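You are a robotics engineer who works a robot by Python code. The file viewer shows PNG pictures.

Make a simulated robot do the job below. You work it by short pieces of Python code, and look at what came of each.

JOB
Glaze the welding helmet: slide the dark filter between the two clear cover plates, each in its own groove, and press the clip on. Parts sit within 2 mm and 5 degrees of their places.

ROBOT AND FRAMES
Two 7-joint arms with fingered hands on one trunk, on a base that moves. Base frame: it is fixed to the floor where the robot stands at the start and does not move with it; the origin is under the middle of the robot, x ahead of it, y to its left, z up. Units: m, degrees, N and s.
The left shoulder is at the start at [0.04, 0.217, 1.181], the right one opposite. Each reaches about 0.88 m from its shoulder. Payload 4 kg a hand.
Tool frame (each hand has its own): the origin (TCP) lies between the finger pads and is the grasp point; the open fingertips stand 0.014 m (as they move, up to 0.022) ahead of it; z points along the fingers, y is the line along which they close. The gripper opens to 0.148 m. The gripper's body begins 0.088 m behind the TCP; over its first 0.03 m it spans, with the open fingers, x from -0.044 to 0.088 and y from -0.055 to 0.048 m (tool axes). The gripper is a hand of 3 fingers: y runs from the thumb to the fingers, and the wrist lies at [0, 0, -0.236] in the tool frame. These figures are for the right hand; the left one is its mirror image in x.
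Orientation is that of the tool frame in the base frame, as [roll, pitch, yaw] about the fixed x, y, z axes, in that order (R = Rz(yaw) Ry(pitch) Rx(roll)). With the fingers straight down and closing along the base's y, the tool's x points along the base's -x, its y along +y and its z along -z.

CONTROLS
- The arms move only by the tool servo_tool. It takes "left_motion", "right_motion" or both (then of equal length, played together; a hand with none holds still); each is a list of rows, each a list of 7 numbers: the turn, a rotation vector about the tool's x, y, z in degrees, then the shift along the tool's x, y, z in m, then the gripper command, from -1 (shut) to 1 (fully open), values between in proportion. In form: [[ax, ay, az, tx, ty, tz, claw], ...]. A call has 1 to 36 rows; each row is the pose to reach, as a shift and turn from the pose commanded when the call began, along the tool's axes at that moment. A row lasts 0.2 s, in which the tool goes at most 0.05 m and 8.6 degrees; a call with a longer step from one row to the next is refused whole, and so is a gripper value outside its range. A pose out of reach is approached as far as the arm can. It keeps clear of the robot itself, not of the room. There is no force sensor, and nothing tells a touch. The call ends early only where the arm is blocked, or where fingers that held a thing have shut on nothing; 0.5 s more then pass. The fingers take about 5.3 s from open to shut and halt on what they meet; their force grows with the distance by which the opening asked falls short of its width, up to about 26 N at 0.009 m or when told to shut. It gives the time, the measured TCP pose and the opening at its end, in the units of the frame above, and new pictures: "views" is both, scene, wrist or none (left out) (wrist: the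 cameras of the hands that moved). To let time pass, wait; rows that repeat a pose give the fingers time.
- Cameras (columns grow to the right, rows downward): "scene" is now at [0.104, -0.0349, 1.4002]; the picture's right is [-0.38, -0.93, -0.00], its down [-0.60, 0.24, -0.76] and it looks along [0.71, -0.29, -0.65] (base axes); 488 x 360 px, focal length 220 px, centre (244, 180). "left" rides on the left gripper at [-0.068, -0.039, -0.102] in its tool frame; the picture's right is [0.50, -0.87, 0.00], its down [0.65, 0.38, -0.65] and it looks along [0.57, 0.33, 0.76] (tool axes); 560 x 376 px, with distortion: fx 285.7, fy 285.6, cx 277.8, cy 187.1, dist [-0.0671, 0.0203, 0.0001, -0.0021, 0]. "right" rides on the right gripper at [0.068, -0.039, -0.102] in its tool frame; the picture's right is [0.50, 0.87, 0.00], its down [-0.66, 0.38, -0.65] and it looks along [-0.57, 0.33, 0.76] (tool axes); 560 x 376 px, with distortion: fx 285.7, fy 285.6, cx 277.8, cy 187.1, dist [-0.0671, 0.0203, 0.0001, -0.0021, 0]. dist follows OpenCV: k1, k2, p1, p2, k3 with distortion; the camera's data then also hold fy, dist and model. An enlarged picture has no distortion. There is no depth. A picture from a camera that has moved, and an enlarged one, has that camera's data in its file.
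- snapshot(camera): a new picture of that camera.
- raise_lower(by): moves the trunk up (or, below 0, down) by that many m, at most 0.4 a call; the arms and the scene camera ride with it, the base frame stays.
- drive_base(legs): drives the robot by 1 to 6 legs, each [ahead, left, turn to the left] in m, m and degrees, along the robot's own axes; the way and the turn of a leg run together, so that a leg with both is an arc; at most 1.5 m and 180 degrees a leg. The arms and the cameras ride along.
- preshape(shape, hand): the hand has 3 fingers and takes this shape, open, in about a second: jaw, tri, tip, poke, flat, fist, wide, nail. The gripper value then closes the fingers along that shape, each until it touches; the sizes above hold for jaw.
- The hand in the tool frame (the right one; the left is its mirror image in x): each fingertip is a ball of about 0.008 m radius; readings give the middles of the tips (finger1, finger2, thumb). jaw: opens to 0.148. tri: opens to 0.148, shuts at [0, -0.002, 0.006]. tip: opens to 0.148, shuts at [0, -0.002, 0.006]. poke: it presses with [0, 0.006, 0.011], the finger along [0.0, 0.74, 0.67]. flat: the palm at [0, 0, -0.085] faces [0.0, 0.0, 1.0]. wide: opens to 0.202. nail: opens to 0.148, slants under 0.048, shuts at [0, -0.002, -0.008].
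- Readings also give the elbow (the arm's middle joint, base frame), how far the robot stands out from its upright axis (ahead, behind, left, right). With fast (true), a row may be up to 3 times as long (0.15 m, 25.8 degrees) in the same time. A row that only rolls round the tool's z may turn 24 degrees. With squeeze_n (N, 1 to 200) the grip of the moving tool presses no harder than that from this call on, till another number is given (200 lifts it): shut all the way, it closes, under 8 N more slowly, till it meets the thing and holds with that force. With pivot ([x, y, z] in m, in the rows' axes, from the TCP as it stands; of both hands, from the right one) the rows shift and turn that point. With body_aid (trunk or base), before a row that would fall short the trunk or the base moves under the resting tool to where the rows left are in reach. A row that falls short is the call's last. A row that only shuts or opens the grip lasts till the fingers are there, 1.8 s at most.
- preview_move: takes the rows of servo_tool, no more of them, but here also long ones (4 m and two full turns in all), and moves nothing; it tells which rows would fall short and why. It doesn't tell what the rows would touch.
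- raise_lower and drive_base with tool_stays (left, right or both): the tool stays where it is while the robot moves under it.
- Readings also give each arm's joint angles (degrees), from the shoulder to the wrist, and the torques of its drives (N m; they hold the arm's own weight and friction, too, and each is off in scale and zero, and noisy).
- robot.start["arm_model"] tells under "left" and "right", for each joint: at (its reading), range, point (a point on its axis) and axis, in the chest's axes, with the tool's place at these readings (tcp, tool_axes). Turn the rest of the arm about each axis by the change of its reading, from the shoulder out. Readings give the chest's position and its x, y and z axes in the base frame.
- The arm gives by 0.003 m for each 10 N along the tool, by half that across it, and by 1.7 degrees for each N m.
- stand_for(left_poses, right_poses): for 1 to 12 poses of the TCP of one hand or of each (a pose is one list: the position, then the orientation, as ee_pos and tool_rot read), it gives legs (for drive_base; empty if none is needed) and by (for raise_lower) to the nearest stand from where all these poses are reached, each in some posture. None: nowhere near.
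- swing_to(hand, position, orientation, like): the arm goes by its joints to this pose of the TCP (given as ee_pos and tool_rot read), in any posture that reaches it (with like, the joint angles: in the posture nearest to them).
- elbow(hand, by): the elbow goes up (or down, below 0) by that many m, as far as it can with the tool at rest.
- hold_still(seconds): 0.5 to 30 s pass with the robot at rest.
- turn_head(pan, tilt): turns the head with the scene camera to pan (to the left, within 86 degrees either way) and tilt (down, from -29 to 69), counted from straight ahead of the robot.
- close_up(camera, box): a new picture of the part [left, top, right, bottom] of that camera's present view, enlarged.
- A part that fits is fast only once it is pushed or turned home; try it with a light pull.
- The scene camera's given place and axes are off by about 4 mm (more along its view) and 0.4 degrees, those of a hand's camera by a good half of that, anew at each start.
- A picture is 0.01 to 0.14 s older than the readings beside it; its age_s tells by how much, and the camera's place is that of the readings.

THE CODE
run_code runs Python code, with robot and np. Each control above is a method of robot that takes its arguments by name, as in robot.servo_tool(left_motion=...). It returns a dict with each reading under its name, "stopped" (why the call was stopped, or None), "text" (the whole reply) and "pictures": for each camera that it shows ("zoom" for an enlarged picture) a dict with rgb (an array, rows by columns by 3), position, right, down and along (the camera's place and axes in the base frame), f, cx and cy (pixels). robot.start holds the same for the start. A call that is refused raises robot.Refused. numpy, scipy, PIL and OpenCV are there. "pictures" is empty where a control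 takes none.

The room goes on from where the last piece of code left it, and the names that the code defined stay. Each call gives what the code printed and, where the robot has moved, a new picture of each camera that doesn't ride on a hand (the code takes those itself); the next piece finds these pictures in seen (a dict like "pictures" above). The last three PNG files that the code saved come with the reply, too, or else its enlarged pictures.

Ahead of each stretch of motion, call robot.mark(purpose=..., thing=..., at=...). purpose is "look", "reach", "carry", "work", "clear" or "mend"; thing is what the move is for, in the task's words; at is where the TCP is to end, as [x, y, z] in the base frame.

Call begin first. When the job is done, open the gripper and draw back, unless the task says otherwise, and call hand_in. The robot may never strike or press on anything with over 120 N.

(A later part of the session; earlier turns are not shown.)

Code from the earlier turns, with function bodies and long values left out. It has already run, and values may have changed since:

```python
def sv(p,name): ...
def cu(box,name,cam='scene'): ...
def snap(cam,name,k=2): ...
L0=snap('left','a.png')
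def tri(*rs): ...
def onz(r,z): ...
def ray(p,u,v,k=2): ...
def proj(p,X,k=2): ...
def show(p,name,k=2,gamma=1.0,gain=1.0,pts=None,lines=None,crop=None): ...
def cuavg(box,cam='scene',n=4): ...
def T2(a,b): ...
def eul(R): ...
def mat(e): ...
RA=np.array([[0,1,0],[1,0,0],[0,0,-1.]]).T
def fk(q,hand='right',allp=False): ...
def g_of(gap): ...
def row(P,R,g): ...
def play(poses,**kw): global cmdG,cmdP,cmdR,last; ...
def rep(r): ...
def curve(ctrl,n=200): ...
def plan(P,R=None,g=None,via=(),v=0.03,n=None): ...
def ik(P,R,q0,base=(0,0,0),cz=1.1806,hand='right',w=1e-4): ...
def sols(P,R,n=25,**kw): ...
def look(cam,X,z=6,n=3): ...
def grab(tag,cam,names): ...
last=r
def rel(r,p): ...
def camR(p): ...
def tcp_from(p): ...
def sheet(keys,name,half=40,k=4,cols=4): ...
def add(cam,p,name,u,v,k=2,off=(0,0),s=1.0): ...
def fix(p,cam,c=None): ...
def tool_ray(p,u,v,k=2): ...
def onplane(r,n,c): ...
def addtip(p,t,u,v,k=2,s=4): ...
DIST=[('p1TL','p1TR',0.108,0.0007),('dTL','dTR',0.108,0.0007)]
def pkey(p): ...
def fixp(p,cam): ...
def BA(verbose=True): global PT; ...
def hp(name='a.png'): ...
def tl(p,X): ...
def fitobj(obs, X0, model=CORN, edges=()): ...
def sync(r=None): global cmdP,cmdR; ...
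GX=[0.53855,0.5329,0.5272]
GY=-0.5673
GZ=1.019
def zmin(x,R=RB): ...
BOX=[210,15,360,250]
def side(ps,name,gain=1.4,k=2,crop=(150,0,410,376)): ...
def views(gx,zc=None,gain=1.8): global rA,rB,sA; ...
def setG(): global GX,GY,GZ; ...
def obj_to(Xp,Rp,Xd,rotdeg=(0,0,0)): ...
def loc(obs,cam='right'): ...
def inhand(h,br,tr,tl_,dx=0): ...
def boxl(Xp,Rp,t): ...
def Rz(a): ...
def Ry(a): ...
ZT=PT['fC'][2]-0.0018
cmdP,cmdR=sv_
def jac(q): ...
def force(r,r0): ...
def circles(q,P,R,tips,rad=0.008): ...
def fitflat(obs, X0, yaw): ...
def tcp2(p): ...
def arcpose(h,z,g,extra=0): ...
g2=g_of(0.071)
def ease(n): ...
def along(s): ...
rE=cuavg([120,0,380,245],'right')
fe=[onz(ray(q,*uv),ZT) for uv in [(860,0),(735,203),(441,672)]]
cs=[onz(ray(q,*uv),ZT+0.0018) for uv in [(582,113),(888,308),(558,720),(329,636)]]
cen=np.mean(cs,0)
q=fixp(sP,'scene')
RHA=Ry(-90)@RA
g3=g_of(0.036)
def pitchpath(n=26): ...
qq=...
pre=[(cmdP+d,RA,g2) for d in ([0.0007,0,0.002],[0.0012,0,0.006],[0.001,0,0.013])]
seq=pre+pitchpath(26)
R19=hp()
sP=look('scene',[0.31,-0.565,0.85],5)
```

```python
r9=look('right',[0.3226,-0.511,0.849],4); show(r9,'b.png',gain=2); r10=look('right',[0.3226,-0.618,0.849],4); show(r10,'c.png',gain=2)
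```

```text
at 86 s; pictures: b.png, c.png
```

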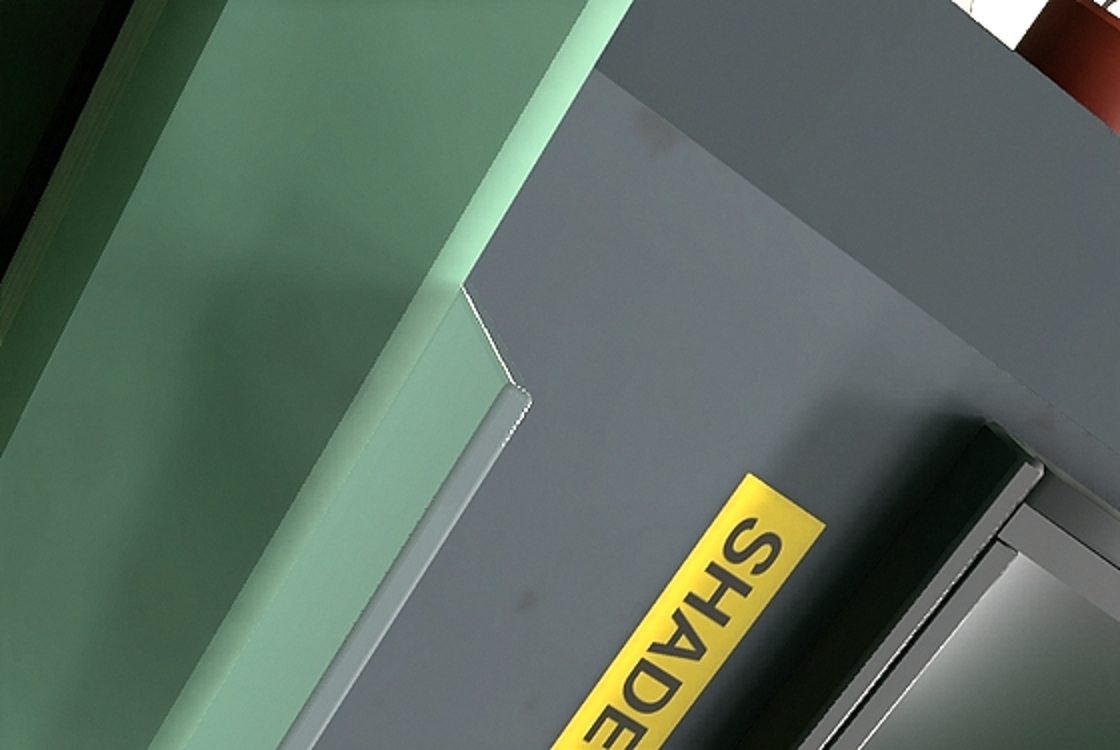

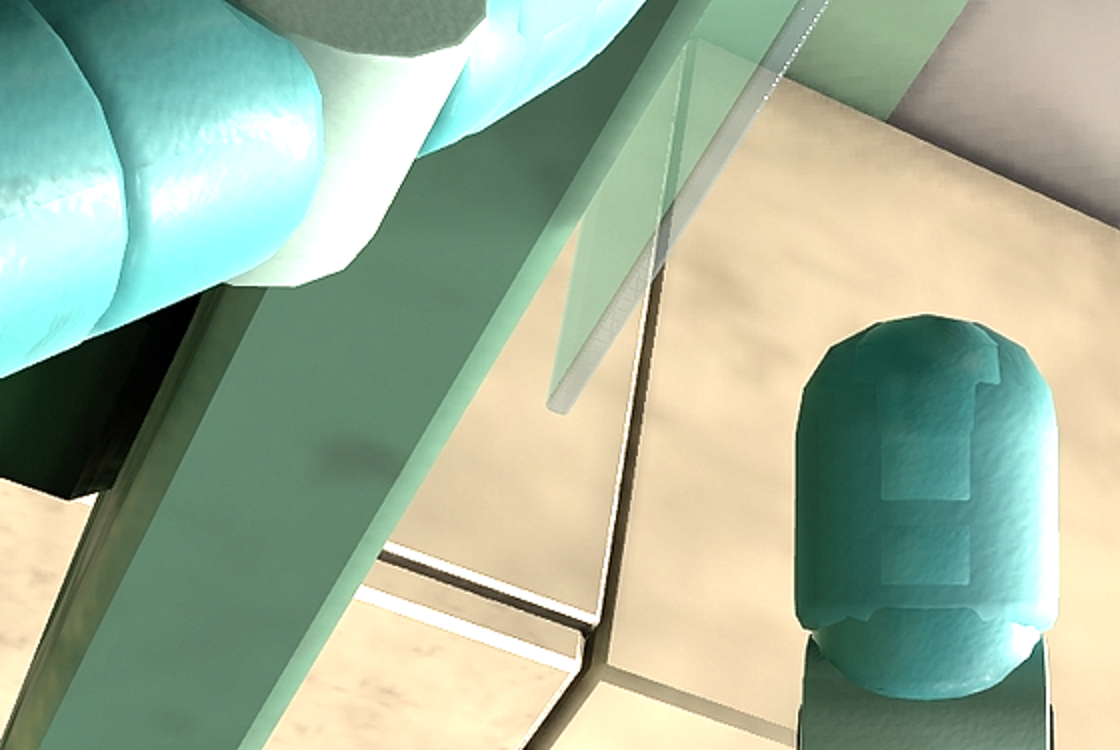

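```python
add('right',r9,'eD',522,391); add('right',r10,'eA',555,412); add('scene',sP,'eD',307,361); add('scene',sP,'eA',577,250); DIST.append(('eD','eA',0.1074,0.0002))
add('right',r9,'r4b+',1027,503,s=2); add('right',R19,'brow',846,147,s=1) if False else None
BA(['eD','eA']); setG()
P,R=tcp2(R19); print('tcp',P,(P-cmdP)*1e3)
mid=(PT['eD']+PT['eA'])/2; print('edge mid',mid,'in tool',R.T@(mid-P))
q=fixp(sP,'scene'); zt=mid[2]+0.0009
print([onz(ray(q,*uv),zt) for uv in [(188,234),(447,135)]])
# bench front face: bevel's lower line seen by both cameras
def linetri(p1,a,b,p2,c,d):
    o1,d1=ray(p1,*a); _,d2=ray(p1,*b); n=np.cross(d1,d2); return [onplane(ray(p2,*x),n,n@o1) for x in (c,d)]
print('face top',linetri(fixp(r9,'right'),(590,0),(148,748),q,(0,417),(783,96)))
print('flat end',linetri(fixp(r9,'right'),(635,0),(188,748),q,(0,400),(775,83)))
print('face bottom',linetri(fixp(r9,'right'),(228,0),(0,458),q,(0,446),(745,141)))
for t,s in zip(last['right_fingertips'][:2],[(461,349),(582,297)]): 
    X=P+R@t; o,d=ray(q,*s); print(X, (o+d*((X-o)@d)-X)*1e3)
```

```text
scene [ 0.0601  4.5323 -2.3094 -0.033   0.1828  0.3687 -0.013 ] [1.0411 1.2747 1.2526 0.0926 0.0905 0.0725 0.0964]
right [ 1.566  -0.5914 -3.5071  0.0543  0.1604 -0.0577 -0.1183] [0.3515 0.3135 0.5156 0.0573 0.0772 0.074  0.0973]
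[(0.8148, [0.08, -0.41, -0.74, 0.01, 0.01, -0.01]), (1.4146, [-0.05, 0.05, -0.03, 0.01, -0.02, -0.01]), (0.9976, [-0.15, 1.04, 0.67, -0.03, 0.01, -0.02]), (1.1796, [-0.1, -0.16, -0.79, 0.01, 0.0, 0.01]), (1.041, [0.04, 0.41, 0.46, 0.02, -0.01, 0.02]), (1.0767, [1.34, -0.59, -0.54, 0.03, 0.04, 0.02]), (1.2004, [0.34, -0.35, 0.06, -0.01, -0.01, 0.01]), (1.1817, [-0.27, -0.03, -0.21, -0.05, 0.01, -0.02])]
rms 0.5417774724120004 []
eA [ 0.3205 -0.6183  0.8503] [0.6 0.5 0.6]
eD [ 0.3216 -0.5109  0.8502] [0.6 0.4 0.6]
[np.float64(0.538189678343564), np.float64(0.5325396783435641), np.float64(0.526839678343564)] -0.5690104185717229 1.0207438534533981
tcp [ 0.292  -0.5628  0.8535] [-2.9787  2.1733  0.5388]
edge mid [ 0.321  -0.5646  0.8502] in tool [-0.0018 -0.0034  0.029 ]
[array([ 0.3713, -0.5116,  0.8511]), array([ 0.3702, -0.6187,  0.8511])]
face top [array([ 0.3428, -0.4164,  0.8465]), array([ 0.3421, -0.7412,  0.8461])]
flat end [array([ 0.3462, -0.4183,  0.8493]), array([ 0.3453, -0.7388,  0.8502])]
face bottom [array([ 0.3431, -0.4228,  0.8275]), array([ 0.3412, -0.7348,  0.8272])]
[ 0.2979 -0.5406  0.8668] [2.7612 0.8882 0.2063]
[ 0.2979 -0.5861  0.8663] [ 2.367  -0.5544  1.4784]
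at 86 s; pictures: none, as the robot has not moved
```

```python
rfree=last
r=play(plan(cmdP+[0.033,-0.0015,-0.0004],g=g_of(0.028),n=8)); print(force(r,rfree)); R20=hp()
sP=look('scene',[0.33,-0.565,0.85],6); show(sP,'b.png',gain=1.4)
h0=cuavg(BOX,'right'); show(h0,'c.png',gain=2)
```

```text
t 88.3 stopped None pos [0.3266, -0.5668, 0.8534] rot [89.9, -0.1, 90.0] gap 0.0277
  err mm [-1.4 -0.3  0.8] tips [[0.0181, 0.0112, 0.0054], [-0.0196, 0.0109, 0.006], [-0.0002, -0.0215, 0.0055]]
  q [137.1, 145.5, -146.6, 95.8, -17.9, 33.5, 46.0] tau [-3.76, -9.8, 7.01, 3.63, 0.34, 0.58, 0.07] elbow [-0.141, -0.438, 0.9517] chest [0.0031, -0.0025, 1.1816]
(array([-4.851 ,  0.4973,  1.238 ]), array([ 0.6968, -0.2984,  0.1164, -0.4584, -0.1247,  0.1424,  0.0101]))
camTCP [ 0.3253 -0.5657  0.8533] [89.78 -0.08 89.93] d [-2.7364  0.8175  0.6996]
at 88 s; pictures: scene, a.png, b.png, c.png
```

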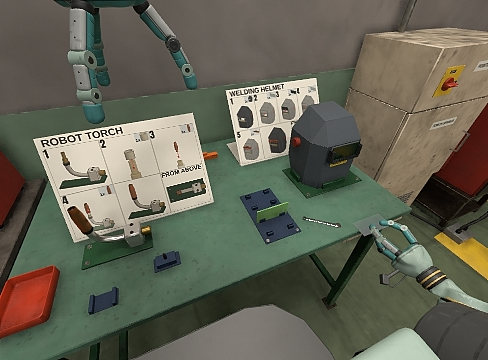

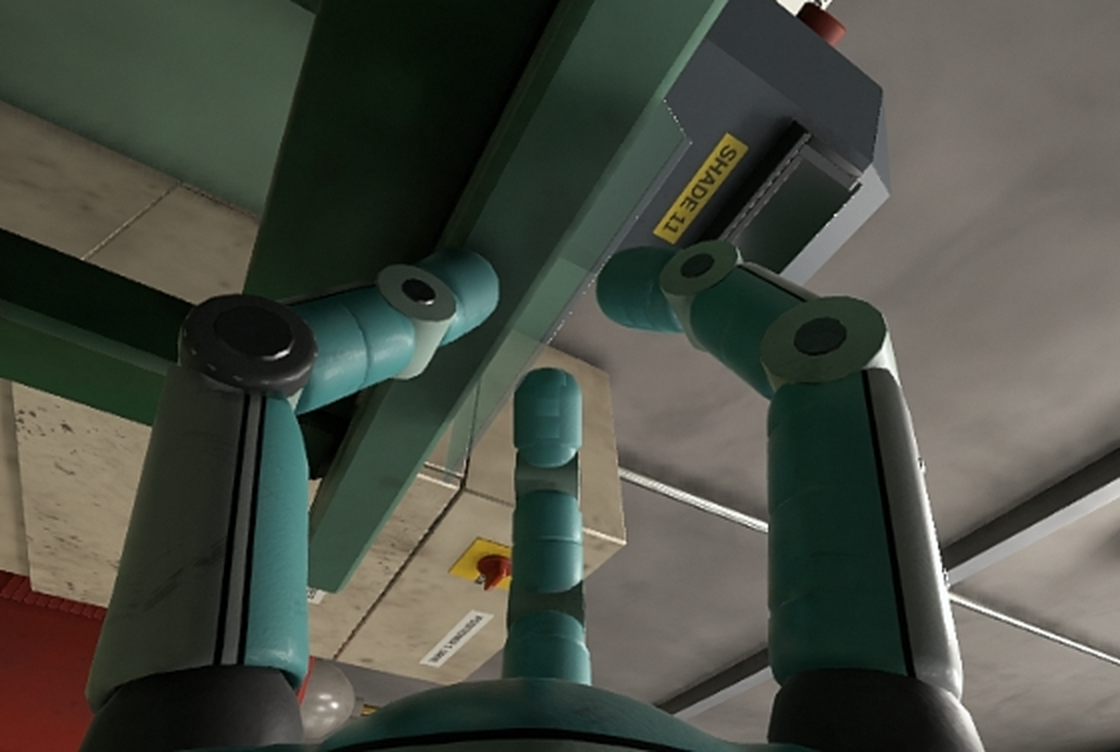

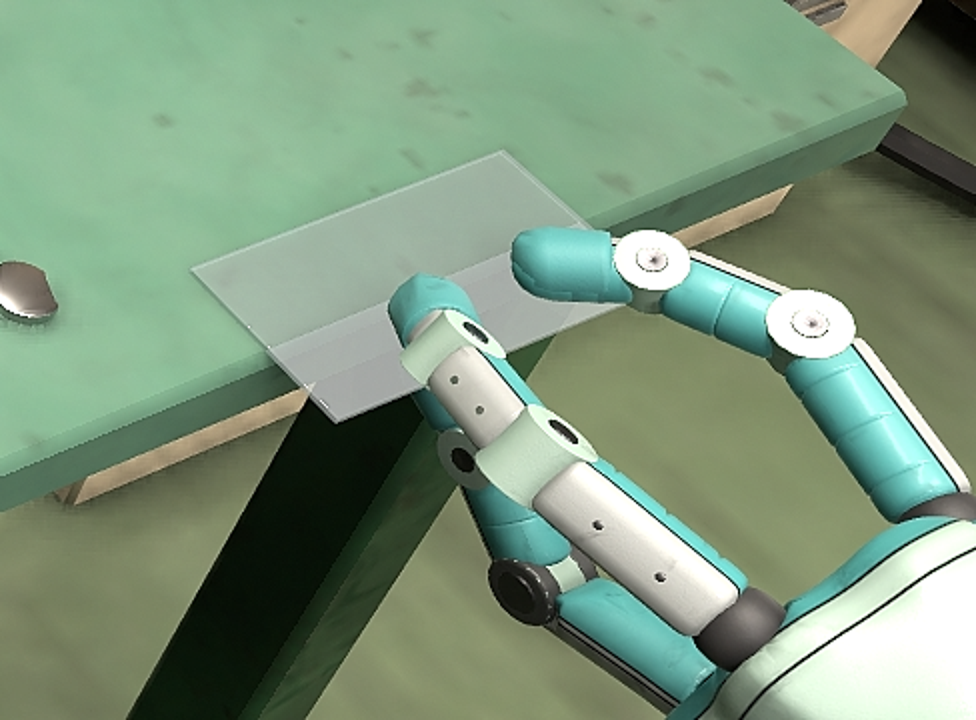

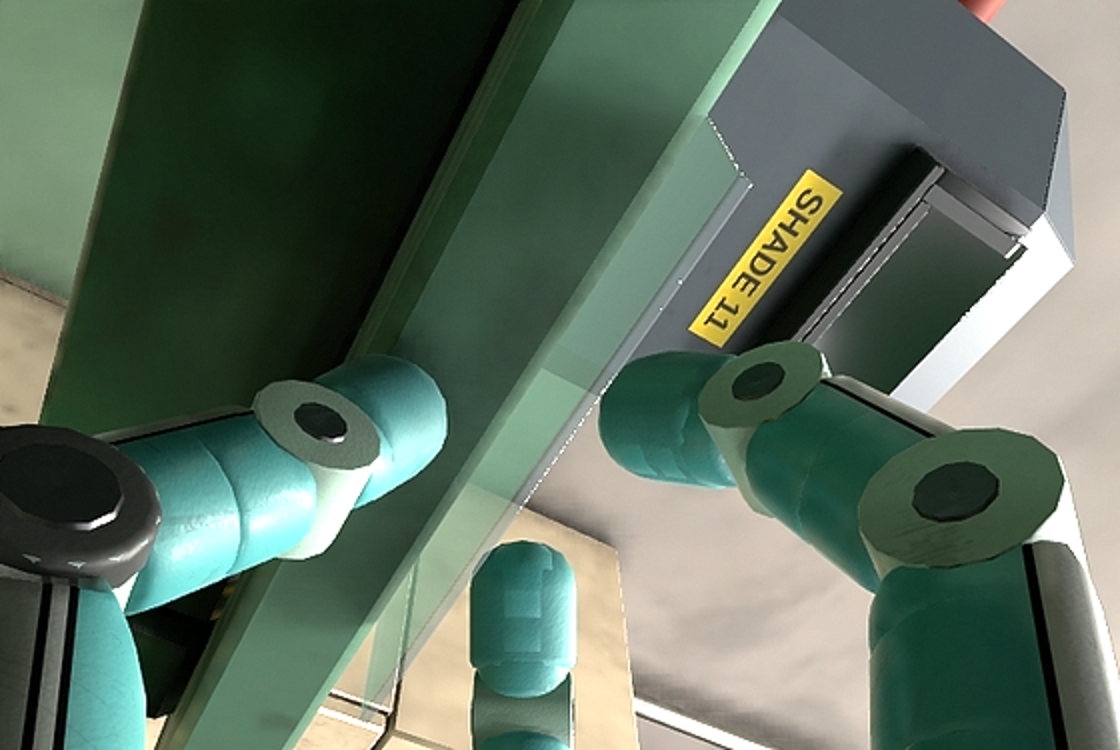

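```python
ra=tool_ray(h0,746,181); rb=tool_ray(h0,366,708)
u=(PT['eD']-PT['eA']); P,R=tcp_from(h0); u=R.T@u
s=np.linalg.lstsq(np.stack([ra[1],-rb[1]],1),u,rcond=None)[0]; m=(ra[0]+ra[1]*s[0]+rb[0]+rb[1]*s[1])/2; print(m, ra[1]*s[0]-rb[1]*s[1]-u)
if m[2]<-0.003 and -0.0048<m[1]<-0.002:
    r=play([(cmdP,cmdR,-1.0)],squeeze_n=12)
    h1=cuavg(BOX,'right'); show(h1,'c.png',gain=2)
    sP=look('scene',[0.33,-0.565,0.85],6); show(sP,'b.png',gain=1.4)
```

```text
[-0.0003 -0.0013 -0.0004] [-0.      0.001  -0.0004]
at 88 s; pictures: none, as the robot has not moved
```

```python
r9=look('right',PT['eD'],5); show(r9,'b.png',gain=2); r10=look('right',PT['eA'],5); show(r10,'c.png',gain=1.6)
```

```text
at 88 s; pictures: b.png, c.png
```

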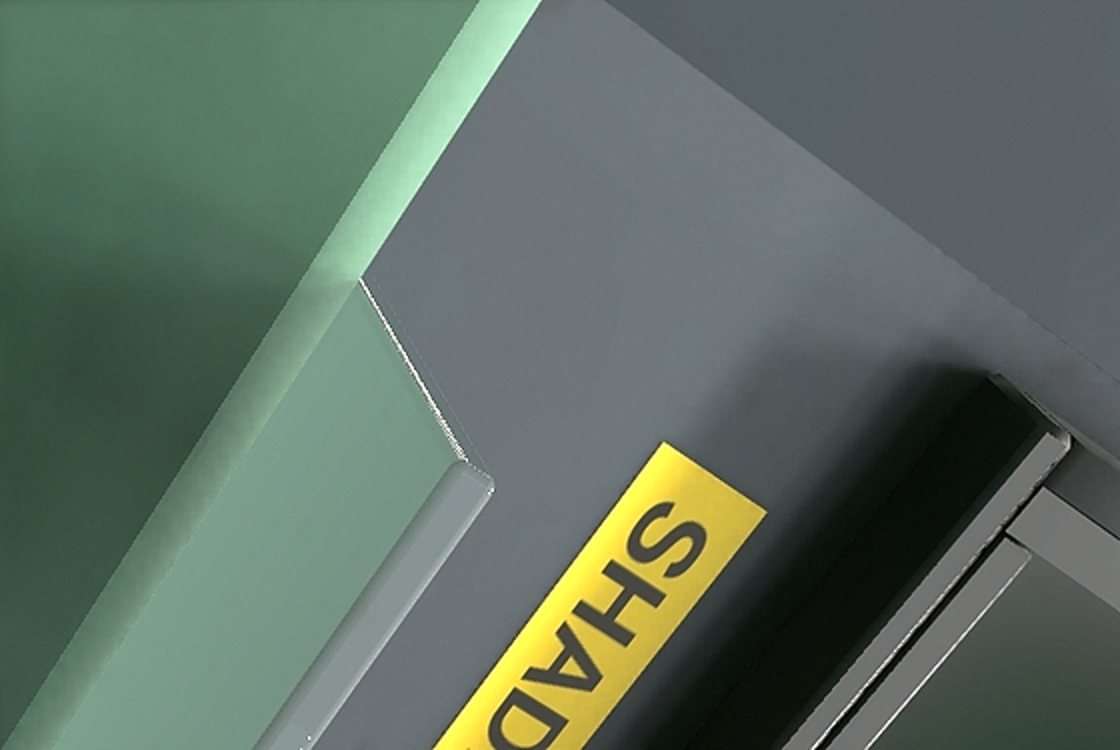

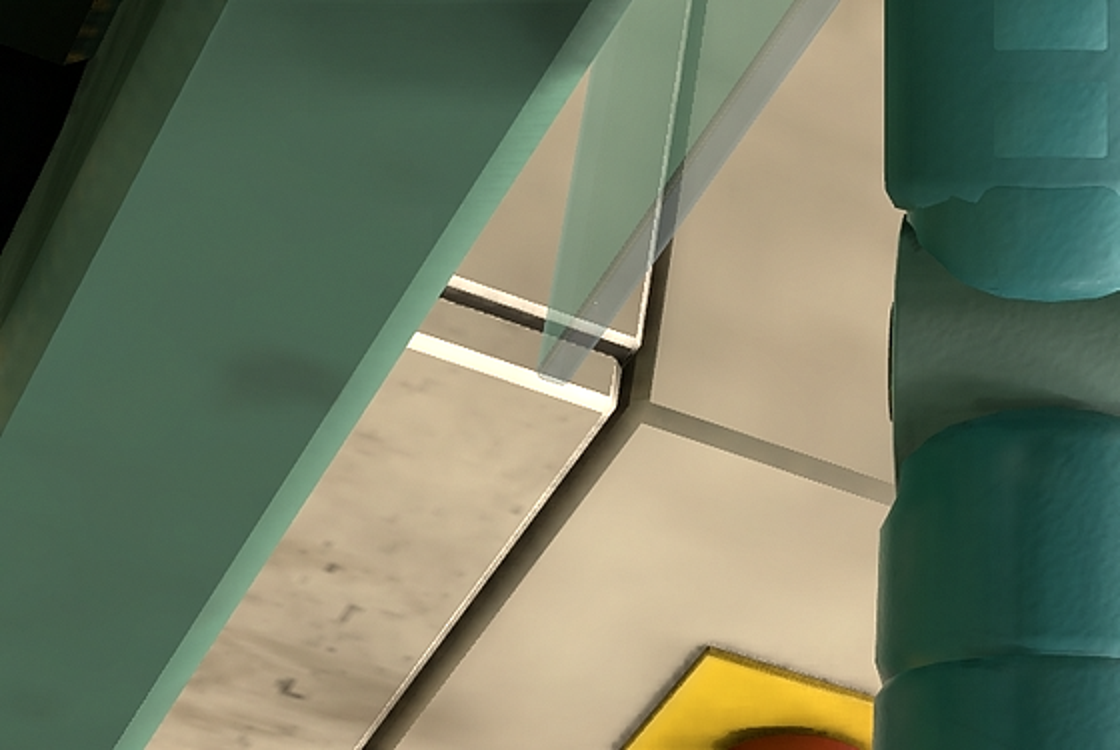

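```python
ra=tool_ray(r9,480,471); rb=tool_ray(r10,549,383)
s=np.linalg.lstsq(np.stack([ra[1],-rb[1]],1),u,rcond=None)[0]; m=(ra[0]+ra[1]*s[0]+rb[0]+rb[1]*s[1])/2; print(m, ra[1]*s[0]-rb[1]*s[1]-u)
if m[2]<-0.003 and -0.0048<m[1]<-0.002:
    r=play([(cmdP,cmdR,-1.0)],squeeze_n=12); print(force(r,rfree))
    h1=cuavg(BOX,'right'); show(h1,'c.png',gain=2)
    sP=look('scene',[0.33,-0.565,0.85],6); show(sP,'b.png',gain=1.4)
```

```text
[ 0.0006 -0.0023 -0.0044] [-0.     -0.0001  0.    ]
t 90.1 stopped None pos [0.3268, -0.5667, 0.8534] rot [89.9, -0.1, 90.0] gap 0.0005
  err mm [-1.2 -0.2  0.8] tips [[0.0054, 0.0056, 0.0048], [-0.0077, 0.006, 0.0053], [-0.0006, -0.0078, 0.0054]]
  q [137.1, 145.5, -146.6, 95.9, -17.9, 33.4, 46.0] tau [-4.27, -9.16, 7.52, 3.89, 0.5, 0.73, 0.0] elbow [-0.141, -0.438, 0.9517] chest [0.0031, -0.0025, 1.1816]
(array([-2.329 ,  0.4145, -0.1156]), array([ 0.6208,  0.0878,  0.1045, -0.2761, -0.0864,  0.0867, -0.06  ]))
at 90 s; pictures: scene, c.png, b.png
```

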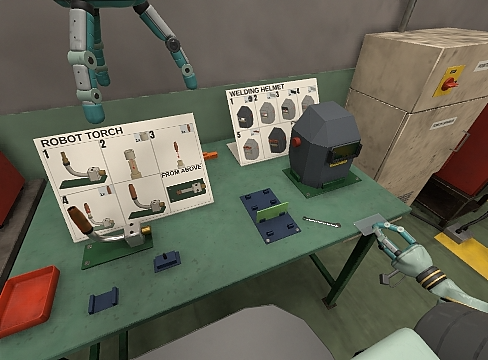

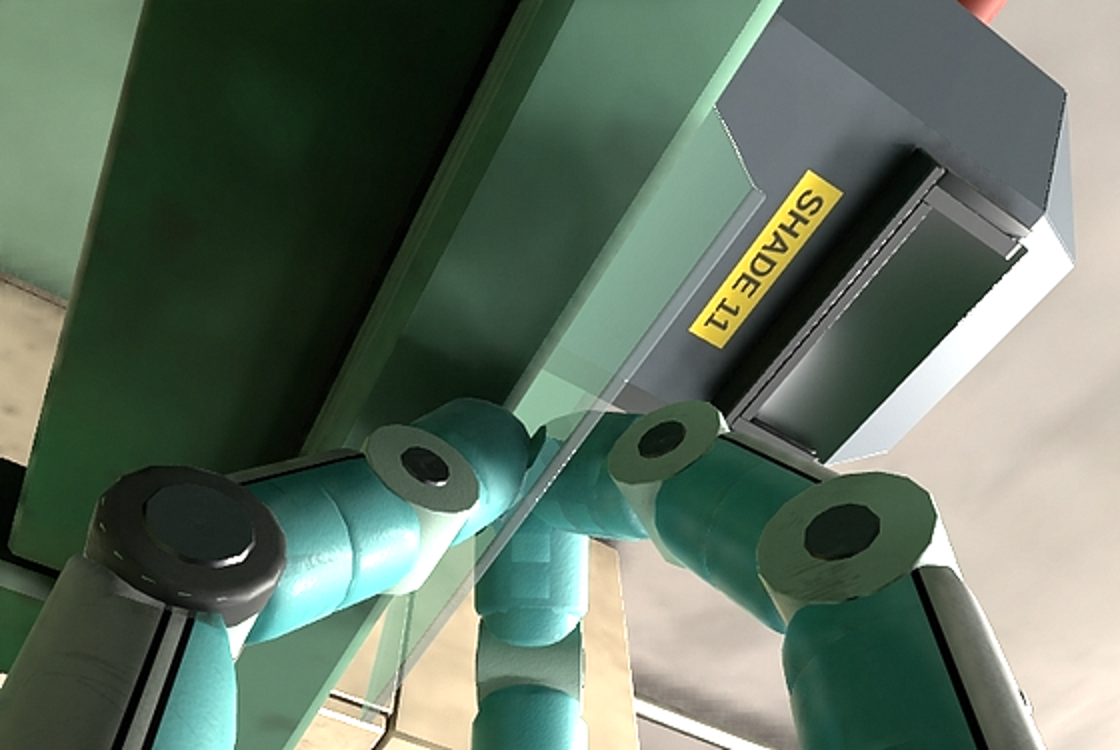

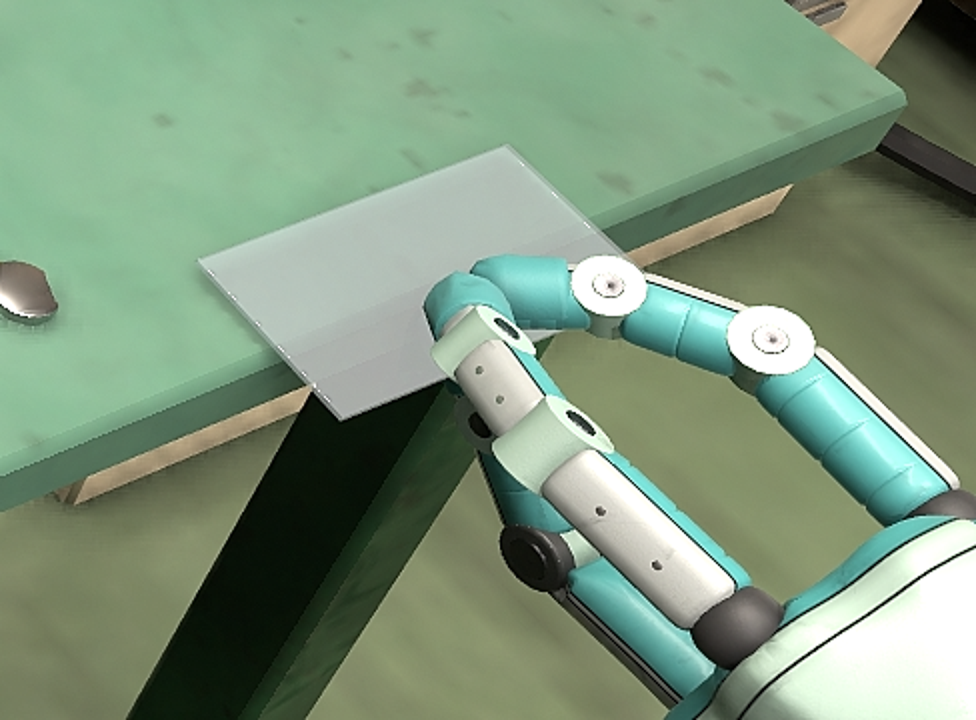

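```python
def liftpath(n=32):
    X,s=curve([cmdP,cmdP+[0,0,0.03],[0.37,-0.60,0.925],[0.42,-0.61,0.98],[0.475,-0.585,1.055]])
    out=[]
    for f in ease(n):
        a=np.clip((f-0.03)/0.94,0,1)
        out.append((np.array([np.interp(f*s[-1],s,X[:,j]) for j in range(3)]),Ry(-90*(1-a))@RA,-1.0))
    return out
seq=liftpath()
print(robot.preview_move(right_motion=[row(*p) for p in seq+[([0.529,-0.569,1.075],RA,-1.0),([0.529,-0.569,1.04],RA,-1.0)]])['text'])
qq=np.array(last['right_joint angles'])
for p in seq:
    qq,e,el=ik(p[0],p[1],qq); print(np.round(qq),round(e,3),el,np.round(p[0],3))
```

```text
every row is in reach
right fingertips at the last pose, as now bent (base frame): [[0.534, -0.563, 1.036], [0.534, -0.575, 1.035], [0.521, -0.568, 1.035]]
[ 137.  145. -146.   96.  -18.   33.   46.] 0.0 [-0.1455 -0.4357  0.953 ] [ 0.328 -0.567  0.853]
[ 136.  145. -146.   97.  -18.   33.   47.] 0.0 [-0.1462 -0.4363  0.9542] [ 0.328 -0.567  0.856]
[ 136.  145. -146.   97.  -17.   32.   47.] 0.0 [-0.1472 -0.4374  0.956 ] [ 0.328 -0.567  0.859]
[ 134.  144. -146.   99.  -17.   30.   49.] 0.0 [-0.1501 -0.443   0.9641] [ 0.329 -0.567  0.864]
[ 132.  142. -145.  101.  -15.   26.   51.] 0.0 [-0.1533 -0.4525  0.9775] [ 0.33  -0.568  0.87 ]
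[ 129.  140. -144.  104.  -14.   22.   54.] 0.0 [-0.1553 -0.4645  0.9944] [ 0.332 -0.569  0.876]
[ 126.  137. -143.  106.  -12.   18.   58.] 0.0 [-0.155  -0.4789  1.0149] [ 0.335 -0.572  0.883]
[ 122.  133. -141.  108.  -10.   14.   61.] 0.0 [-0.1515 -0.495   1.0389] [ 0.338 -0.575  0.891]
[ 117.  129. -139.  109.   -7.   10.   65.] 0.0 [-0.1441 -0.5119  1.0663] [ 0.344 -0.579  0.898]
[ 110.  124. -135.  110.   -5.    6.   68.] 0.0 [-0.1324 -0.5286  1.0966] [ 0.35  -0.584  0.904]
[ 102.  120. -129.  111.   -2.    3.   72.] 0.0 [-0.1164 -0.5437  1.1299] [ 0.356 -0.589  0.911]
[  90.  115. -121.  111.    1.    1.   76.] 0.0 [-0.0962 -0.5559  1.1657] [ 0.364 -0.593  0.919]
[  92.  115. -116.  111.  -96.   11.  169.] 0.001 [-0.092  -0.5575  1.1638] [ 0.371 -0.597  0.927]
[  90.  113. -110.  111.  -99.   20.  172.] 0.0 [-0.0803 -0.5619  1.1718] [ 0.379 -0.601  0.935]
[  88.  111. -105.  110. -101.   29.  171.] 0.0 [-0.0665 -0.5664  1.1782] [ 0.387 -0.603  0.944]
[  86.  108.  -99.  108. -102.   38.  170.] 0.0 [-0.0506 -0.5707  1.1829] [ 0.395 -0.605  0.953]
[  85.  106.  -94.  106. -104.   48.  168.] 0.0 [-0.0327 -0.5745  1.1858] [ 0.404 -0.606  0.962]
[  85.  102.  -89.  104. -106.   58.  166.] 0.0 [-0.013  -0.5777  1.1872] [ 0.411 -0.605  0.972]
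[  85.   99.  -85.  101. -109.   68.  164.] 0.0 [ 0.0084 -0.58    1.1874] [ 0.419 -0.604  0.981]
[  85.   95.  -82.   98. -112.   78.  161.] 0.0 [ 0.0312 -0.581   1.187 ] [ 0.426 -0.603  0.99 ]
[  87.   92.  -80.   95. -116.   87.  157.] 0.0 [ 0.0548 -0.5806  1.1867] [ 0.433 -0.601  0.999]
[  89.   88.  -79.   91. -120.   96.  154.] 0.0 [ 0.0784 -0.5786  1.1873] [ 0.439 -0.599  1.007]
[  91.   84.  -79.   87. -124.  104.  150.] 0.0 [ 0.1013 -0.5752  1.1895] [ 0.446 -0.597  1.015]
[  94.   81.  -80.   83. -128.  111.  146.] 0.0 [ 0.1226 -0.5706  1.1934] [ 0.451 -0.595  1.023]
[  96.   78.  -82.   79. -131.  117.  142.] 0.0 [ 0.1421 -0.5651  1.1989] [ 0.456 -0.593  1.03 ]
[  99.   75.  -84.   75. -133.  122.  138.] 0.0 [ 0.1593 -0.559   1.2053] [ 0.461 -0.591  1.036]
[ 101.   72.  -87.   72. -136.  126.  135.] 0.0 [ 0.1742 -0.5528  1.212 ] [ 0.465 -0.589  1.042]
[ 103.   70.  -89.   68. -137.  129.  132.] 0.0 [ 0.1868 -0.5467  1.2183] [ 0.469 -0.588  1.046]
[ 104.   68.  -90.   66. -138.  131.  130.] 0.0 [ 0.195  -0.5424  1.2228] [ 0.471 -0.587  1.05 ]
[ 105.   68.  -91.   65. -138.  131.  130.] 0.0 [ 0.1973 -0.541   1.2245] [ 0.473 -0.586  1.053]
[ 105.   67.  -91.   65. -138.  132.  130.] 0.0 [ 0.1988 -0.5401  1.2256] [ 0.475 -0.585  1.054]
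[ 105.   67.  -91.   65. -138.  132.  130.] 0.0 [ 0.1993 -0.5398  1.226 ] [ 0.475 -0.585  1.055]
at 90 s; pictures: scene
```

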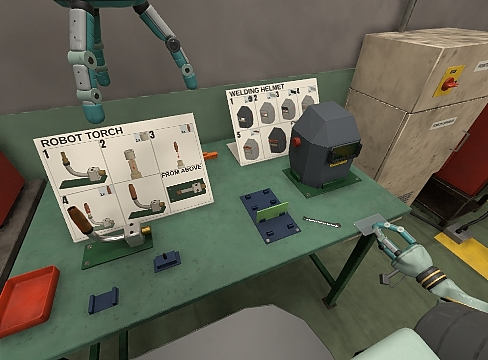

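```python
def liftpath(n=34,yb=22):
    X,s=curve([cmdP,cmdP+[0,0,0.03],[0.37,-0.585,0.915],[0.42,-0.595,0.96],[0.475,-0.58,1.055]])
    out=[]
    for f in ease(n):
        a=np.clip((f-0.03)/0.94,0,1)
        out.append((np.array([np.interp(f*s[-1],s,X[:,j]) for j in range(3)]),Rz(yb*np.sin(np.pi*a))@Ry(-90*(1-a))@RA,-1.0))
    return out
seq=liftpath()
print(robot.preview_move(right_motion=[row(*p) for p in seq+[([0.529,-0.569,1.075],RA,-1.0),([0.529,-0.569,1.04],RA,-1.0)]])['text'])
qq=np.array(last['right_joint angles'])
for p in seq:
    qq,e,el=ik(p[0],p[1],qq); print(np.round(qq),round(e,3),el,np.round(p[0],3))
```

```text
every row is in reach
right fingertips at the last pose, as now bent (base frame): [[0.534, -0.563, 1.036], [0.534, -0.575, 1.035], [0.521, -0.568, 1.035]]
[ 137.  145. -147.   96.  -18.   33.   46.] 0.0 [-0.1455 -0.4356  0.9529] [ 0.328 -0.567  0.853]
[ 136.  145. -146.   97.  -18.   33.   47.] 0.0 [-0.1461 -0.4362  0.954 ] [ 0.328 -0.567  0.855]
[ 136.  145. -146.   97.  -17.   32.   47.] 0.0 [-0.147  -0.4371  0.9556] [ 0.328 -0.567  0.858]
[ 135.  144. -146.   98.  -17.   32.   48.] 0.0 [-0.1484 -0.443   0.9627] [ 0.329 -0.567  0.862]
[ 132.  141. -145.   99.  -17.   31.   50.] 0.0 [-0.1495 -0.4557  0.9778] [ 0.329 -0.567  0.868]
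[ 130.  138. -145.  100.  -16.   30.   52.] 0.0 [-0.149  -0.4705  0.9962] [ 0.331 -0.568  0.874]
[ 126.  135. -144.  100.  -15.   29.   55.] 0.0 [-0.146  -0.4867  1.0175] [ 0.334 -0.569  0.88 ]
[ 123.  131. -142.  101.  -15.   28.   57.] 0.0 [-0.1398 -0.5036  1.0412] [ 0.337 -0.571  0.887]
[ 118.  126. -140.  101.  -15.   28.   60.] 0.0 [-0.13   -0.5201  1.0664] [ 0.343 -0.573  0.893]
[ 113.  122. -137.  100.  -15.   29.   63.] 0.0 [-0.1166 -0.5353  1.092 ] [ 0.349 -0.576  0.899]
[ 107.  118. -133.   99.  -16.   29.   67.] 0.0 [-0.1007 -0.5484  1.1175] [ 0.356 -0.579  0.905]
[ 100.  114. -127.   98.  -18.   30.   71.] 0.0 [-0.0837 -0.5586  1.1418] [ 0.364 -0.582  0.911]
[  92.  111. -120.   97.  -22.   31.   77.] 0.0 [-0.0668 -0.5658  1.1634] [ 0.372 -0.584  0.917]
[  84.  108. -111.   96.  -28.   32.   85.] 0.0 [-0.0511 -0.5705  1.1809] [ 0.38  -0.587  0.924]
[  76.  106. -102.   96.  -37.   35.   94.] 0.0 [-0.0369 -0.5735  1.194 ] [ 0.388 -0.589  0.932]
[ 70. 105. -93.  95. -48.  38. 104.] 0.0 [-0.0241 -0.5755  1.2025] [ 0.397 -0.59   0.939]
[ 66. 103. -85.  94. -59.  43. 113.] 0.0 [-0.0127 -0.5769  1.2071] [ 0.404 -0.591  0.947]
[ 63. 102. -79.  94. -69.  49. 122.] 0.0 [-0.0017 -0.5782  1.2083] [ 0.412 -0.591  0.956]
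[ 62. 100. -73.  94. -80.  56. 128.] 0.0 [ 0.0103 -0.5793  1.2064] [ 0.418 -0.591  0.965]
[ 62.  97. -68.  93. -89.  65. 133.] 0.0 [ 0.024  -0.5803  1.2019] [ 0.425 -0.59   0.974]
[ 63.  95. -64.  92. -98.  74. 136.] 0.0 [ 0.0401 -0.5808  1.1956] [ 0.431 -0.59   0.983]
[  65.   91.  -61.   91. -106.   84.  138.] 0.0 [ 0.0585 -0.5803  1.1885] [ 0.437 -0.589  0.992]
[  68.   88.  -59.   89. -114.   94.  138.] 0.0 [ 0.0788 -0.5786  1.1821] [ 0.442 -0.588  1.001]
[  72.   84.  -59.   87. -122.  104.  137.] 0.0 [ 0.0998 -0.5755  1.1781] [ 0.447 -0.587  1.009]
[  76.   81.  -60.   84. -129.  112.  136.] 0.0 [ 0.1203 -0.5713  1.1771] [ 0.452 -0.586  1.017]
[  80.   78.  -63.   81. -134.  120.  134.] 0.0 [ 0.1392 -0.5663  1.1792] [ 0.457 -0.585  1.024]
[  84.   75.  -66.   78. -139.  126.  132.] 0.0 [ 0.1563 -0.5609  1.1835] [ 0.461 -0.584  1.031]
[  88.   73.  -69.   75. -143.  131.  130.] 0.0 [ 0.1712 -0.5552  1.1891] [ 0.464 -0.583  1.037]
[  91.   71.  -72.   72. -146.  134.  128.] 0.0 [ 0.184  -0.5497  1.1952] [ 0.467 -0.582  1.042]
[  94.   69.  -74.   69. -148.  138.  127.] 0.0 [ 0.1947 -0.5445  1.2012] [ 0.47  -0.581  1.047]
[  95.   68.  -76.   67. -149.  139.  126.] 0.0 [ 0.2003 -0.5415  1.2049] [ 0.472 -0.581  1.05 ]
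[  96.   67.  -76.   67. -149.  139.  125.] 0.0 [ 0.2023 -0.5404  1.2066] [ 0.474 -0.58   1.053]
[  96.   67.  -76.   66. -149.  140.  125.] 0.0 [ 0.2035 -0.5397  1.2077] [ 0.475 -0.58   1.054]
[  96.   67.  -76.   66. -149.  140.  125.] 0.0 [ 0.2039 -0.5394  1.208 ] [ 0.475 -0.58   1.055]
at 90 s; pictures: scene
```

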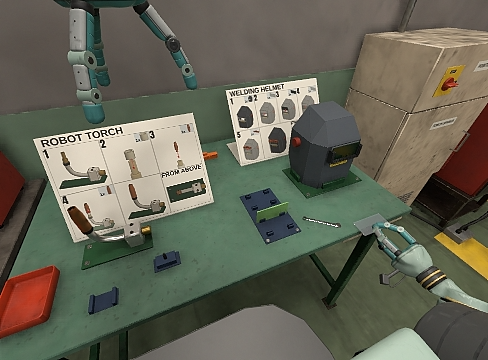

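```python
robot.mark(purpose='carry',thing='clear cover plate',at=[0.529,-0.568,1.045])
r=play(seq); R21=hp()
h2=cuavg(BOX,'right'); show(h2,'c.png',gain=1.6)
sP=look('scene',cmdP-[0,0,0.02],6); show(sP,'b.png',gain=1.4)
```

```text
t 97.4 stopped None pos [0.4742, -0.5794, 1.0551] rot [-179.9, 0.2, 89.9] gap 0.0009
  err mm [-0.8  0.6  0.1] tips [[0.0067, 0.005, 0.0048], [-0.0073, 0.005, 0.0044], [0.0003, -0.0079, 0.0061]]
  q [97.7, 67.3, -78.2, 66.9, -148.1, 138.9, 126.1] tau [19.17, -1.69, 7.82, 1.05, 0.07, -0.06, -0.03] elbow [0.2089, -0.5433, 1.2118] chest [0.0043, -0.0021, 1.1794]
camTCP [ 0.4725 -0.5784  1.0557] [-179.9     0.06   89.86] d [-2.5494  1.606   0.6958]
at 97 s; pictures: scene, a.png, c.png, b.png
```

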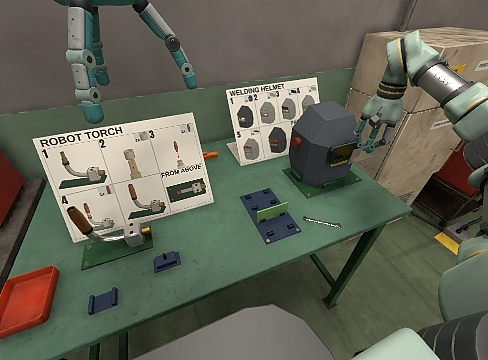

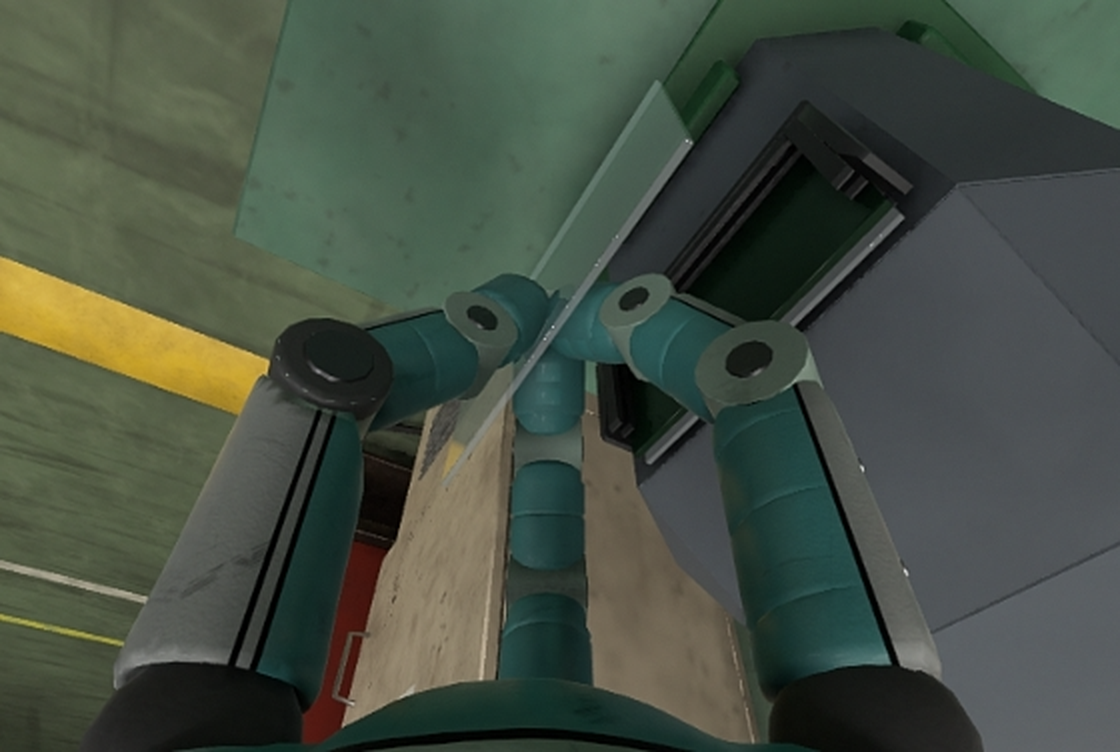

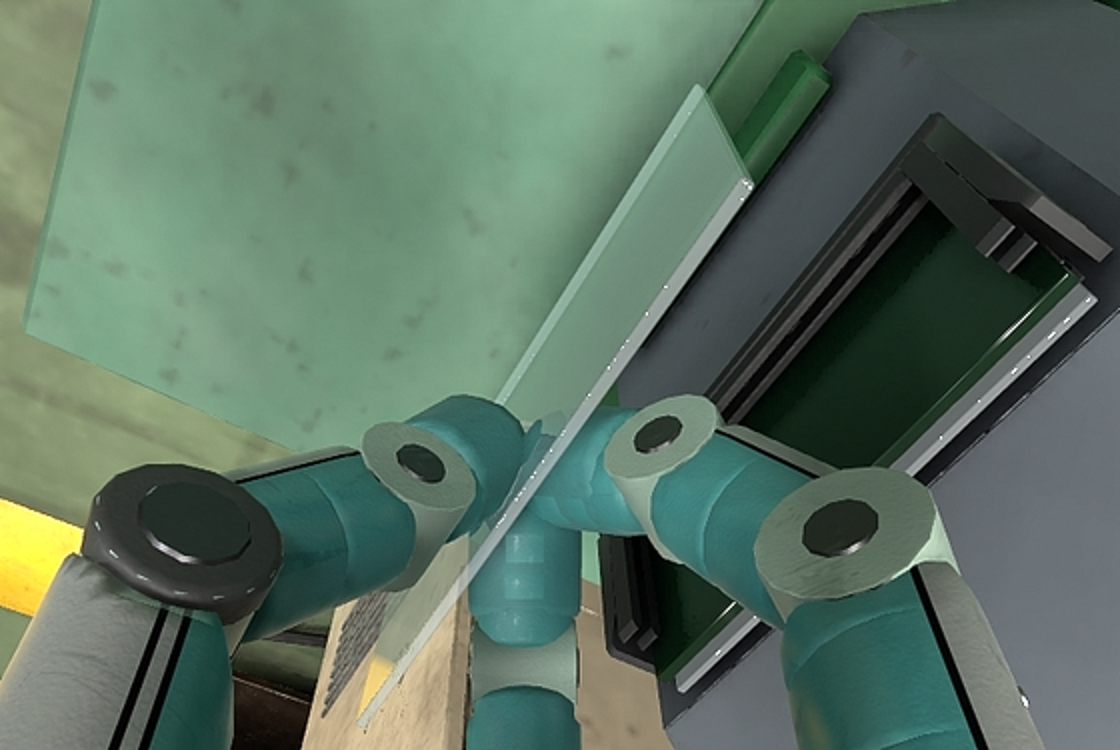

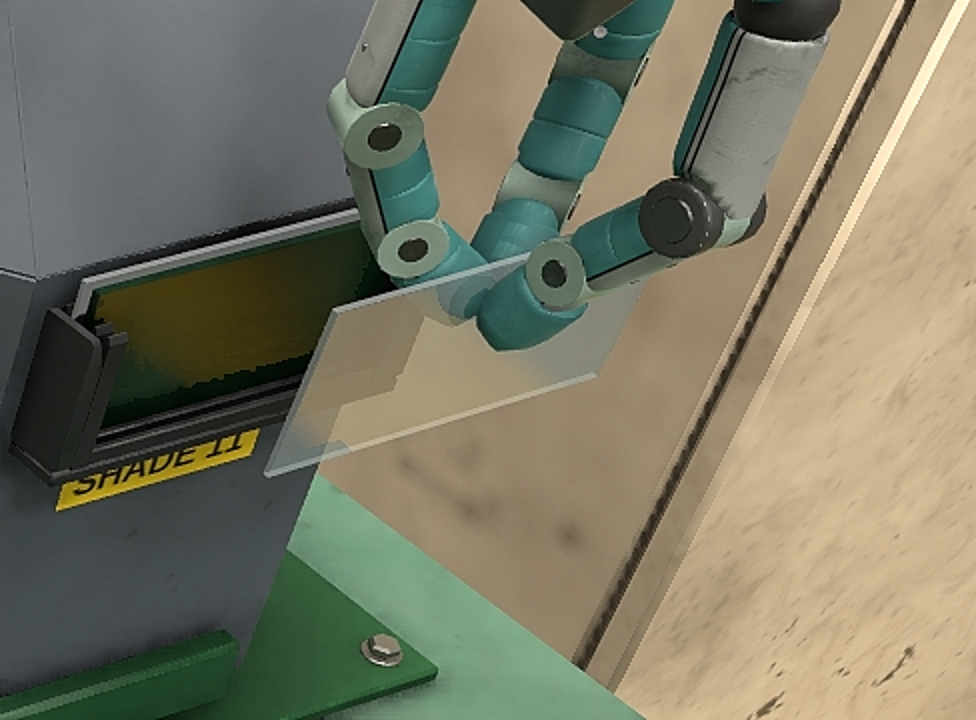

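```python
add('scene',sP,'brow',37,280); add('scene',sP,'hbolt2',385,643)
rb_=look('right',PT['brow'],5)
loc([(R21,'brow',957,185),(h2,'Rbrow',667,725),(h2,'r4b+',918,137),(h2,'wallback_out',1114,248),(h2,'wallback_in',1101,262)])
Xp,Rp=fitobj([(h2,'right','BL',701,85),(h2,'right','TL',747,181),(h2,'right','TR',361,727),(sP,'scene','TL',332,310),(sP,'scene','BL',265,476),(sP,'scene','BR',596,375)],[.473,-.58,1.01])
tgt,Rg=obj_to(Xp,Rp,[GX[2]-0.001,GY,GZ+0.006],(0,-0.3,0)); print(tgt,eul(Rg))
r=play(plan(tgt,Rg,via=[[0.49,-0.574,1.08],[0.515,tgt[1],1.08]],n=10))
def viewsA(gx,gain=2.0):
    global sA,rA,rB
    sA=look('scene',[gx,GY,GZ+0.012],6); rA=look('right',[gx,GY+0.05,GZ+0.012],5); rB=look('right',[gx,GY-0.054,GZ+0.03],3)
    show(sA,'a.png',gain=gain); show(rA,'b.png',gain=gain); show(rB,'c.png',gain=1.4)
R22=hp(); viewsA(GX[2])
```

```text
pose corr [-0.5321 -1.1437 -1.0877 -0.193   0.0288  0.0589] res 8.560533648519636
obj [ 0.4725 -0.5783  1.0095] rot deg [-1.5041 -3.4323 -0.3912] sd [0.1269 0.1146 0.1488] [0.1136 0.1603 0.0845] res [1.8 3.2 3.  4.7 2.5 2. ] []
[ 0.5308 -0.5718  1.072 ] [-176.87212539296905, -1.5130773591998987, 90.35397848219063]
t 100.5 stopped None pos [0.5304, -0.5713, 1.0729] rot [-176.8, -1.5, 90.3] gap 0.0006
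  err mm [-0.4077  0.5251  0.9451] tips [[0.0067, 0.005, 0.0048], [-0.0073, 0.005, 0.0044], [0.0003, -0.0079, 0.0061]]
  q [105.7, 51.8, -92.8, 39.2, -141.4, 135.8, 116.0] tau [24.6, -3.48, 5.9, 0.81, -0.05, 0.23, 0.04] elbow [0.2809, -0.4836, 1.2473] chest [0.0055, -0.0035, 1.1807]
camTCP [ 0.528  -0.5704  1.072 ] [-176.79   -1.58   90.32] d [-2.8192  1.4052 -0.0026]
at 101 s; pictures: scene, a.png, b.png, c.png
```

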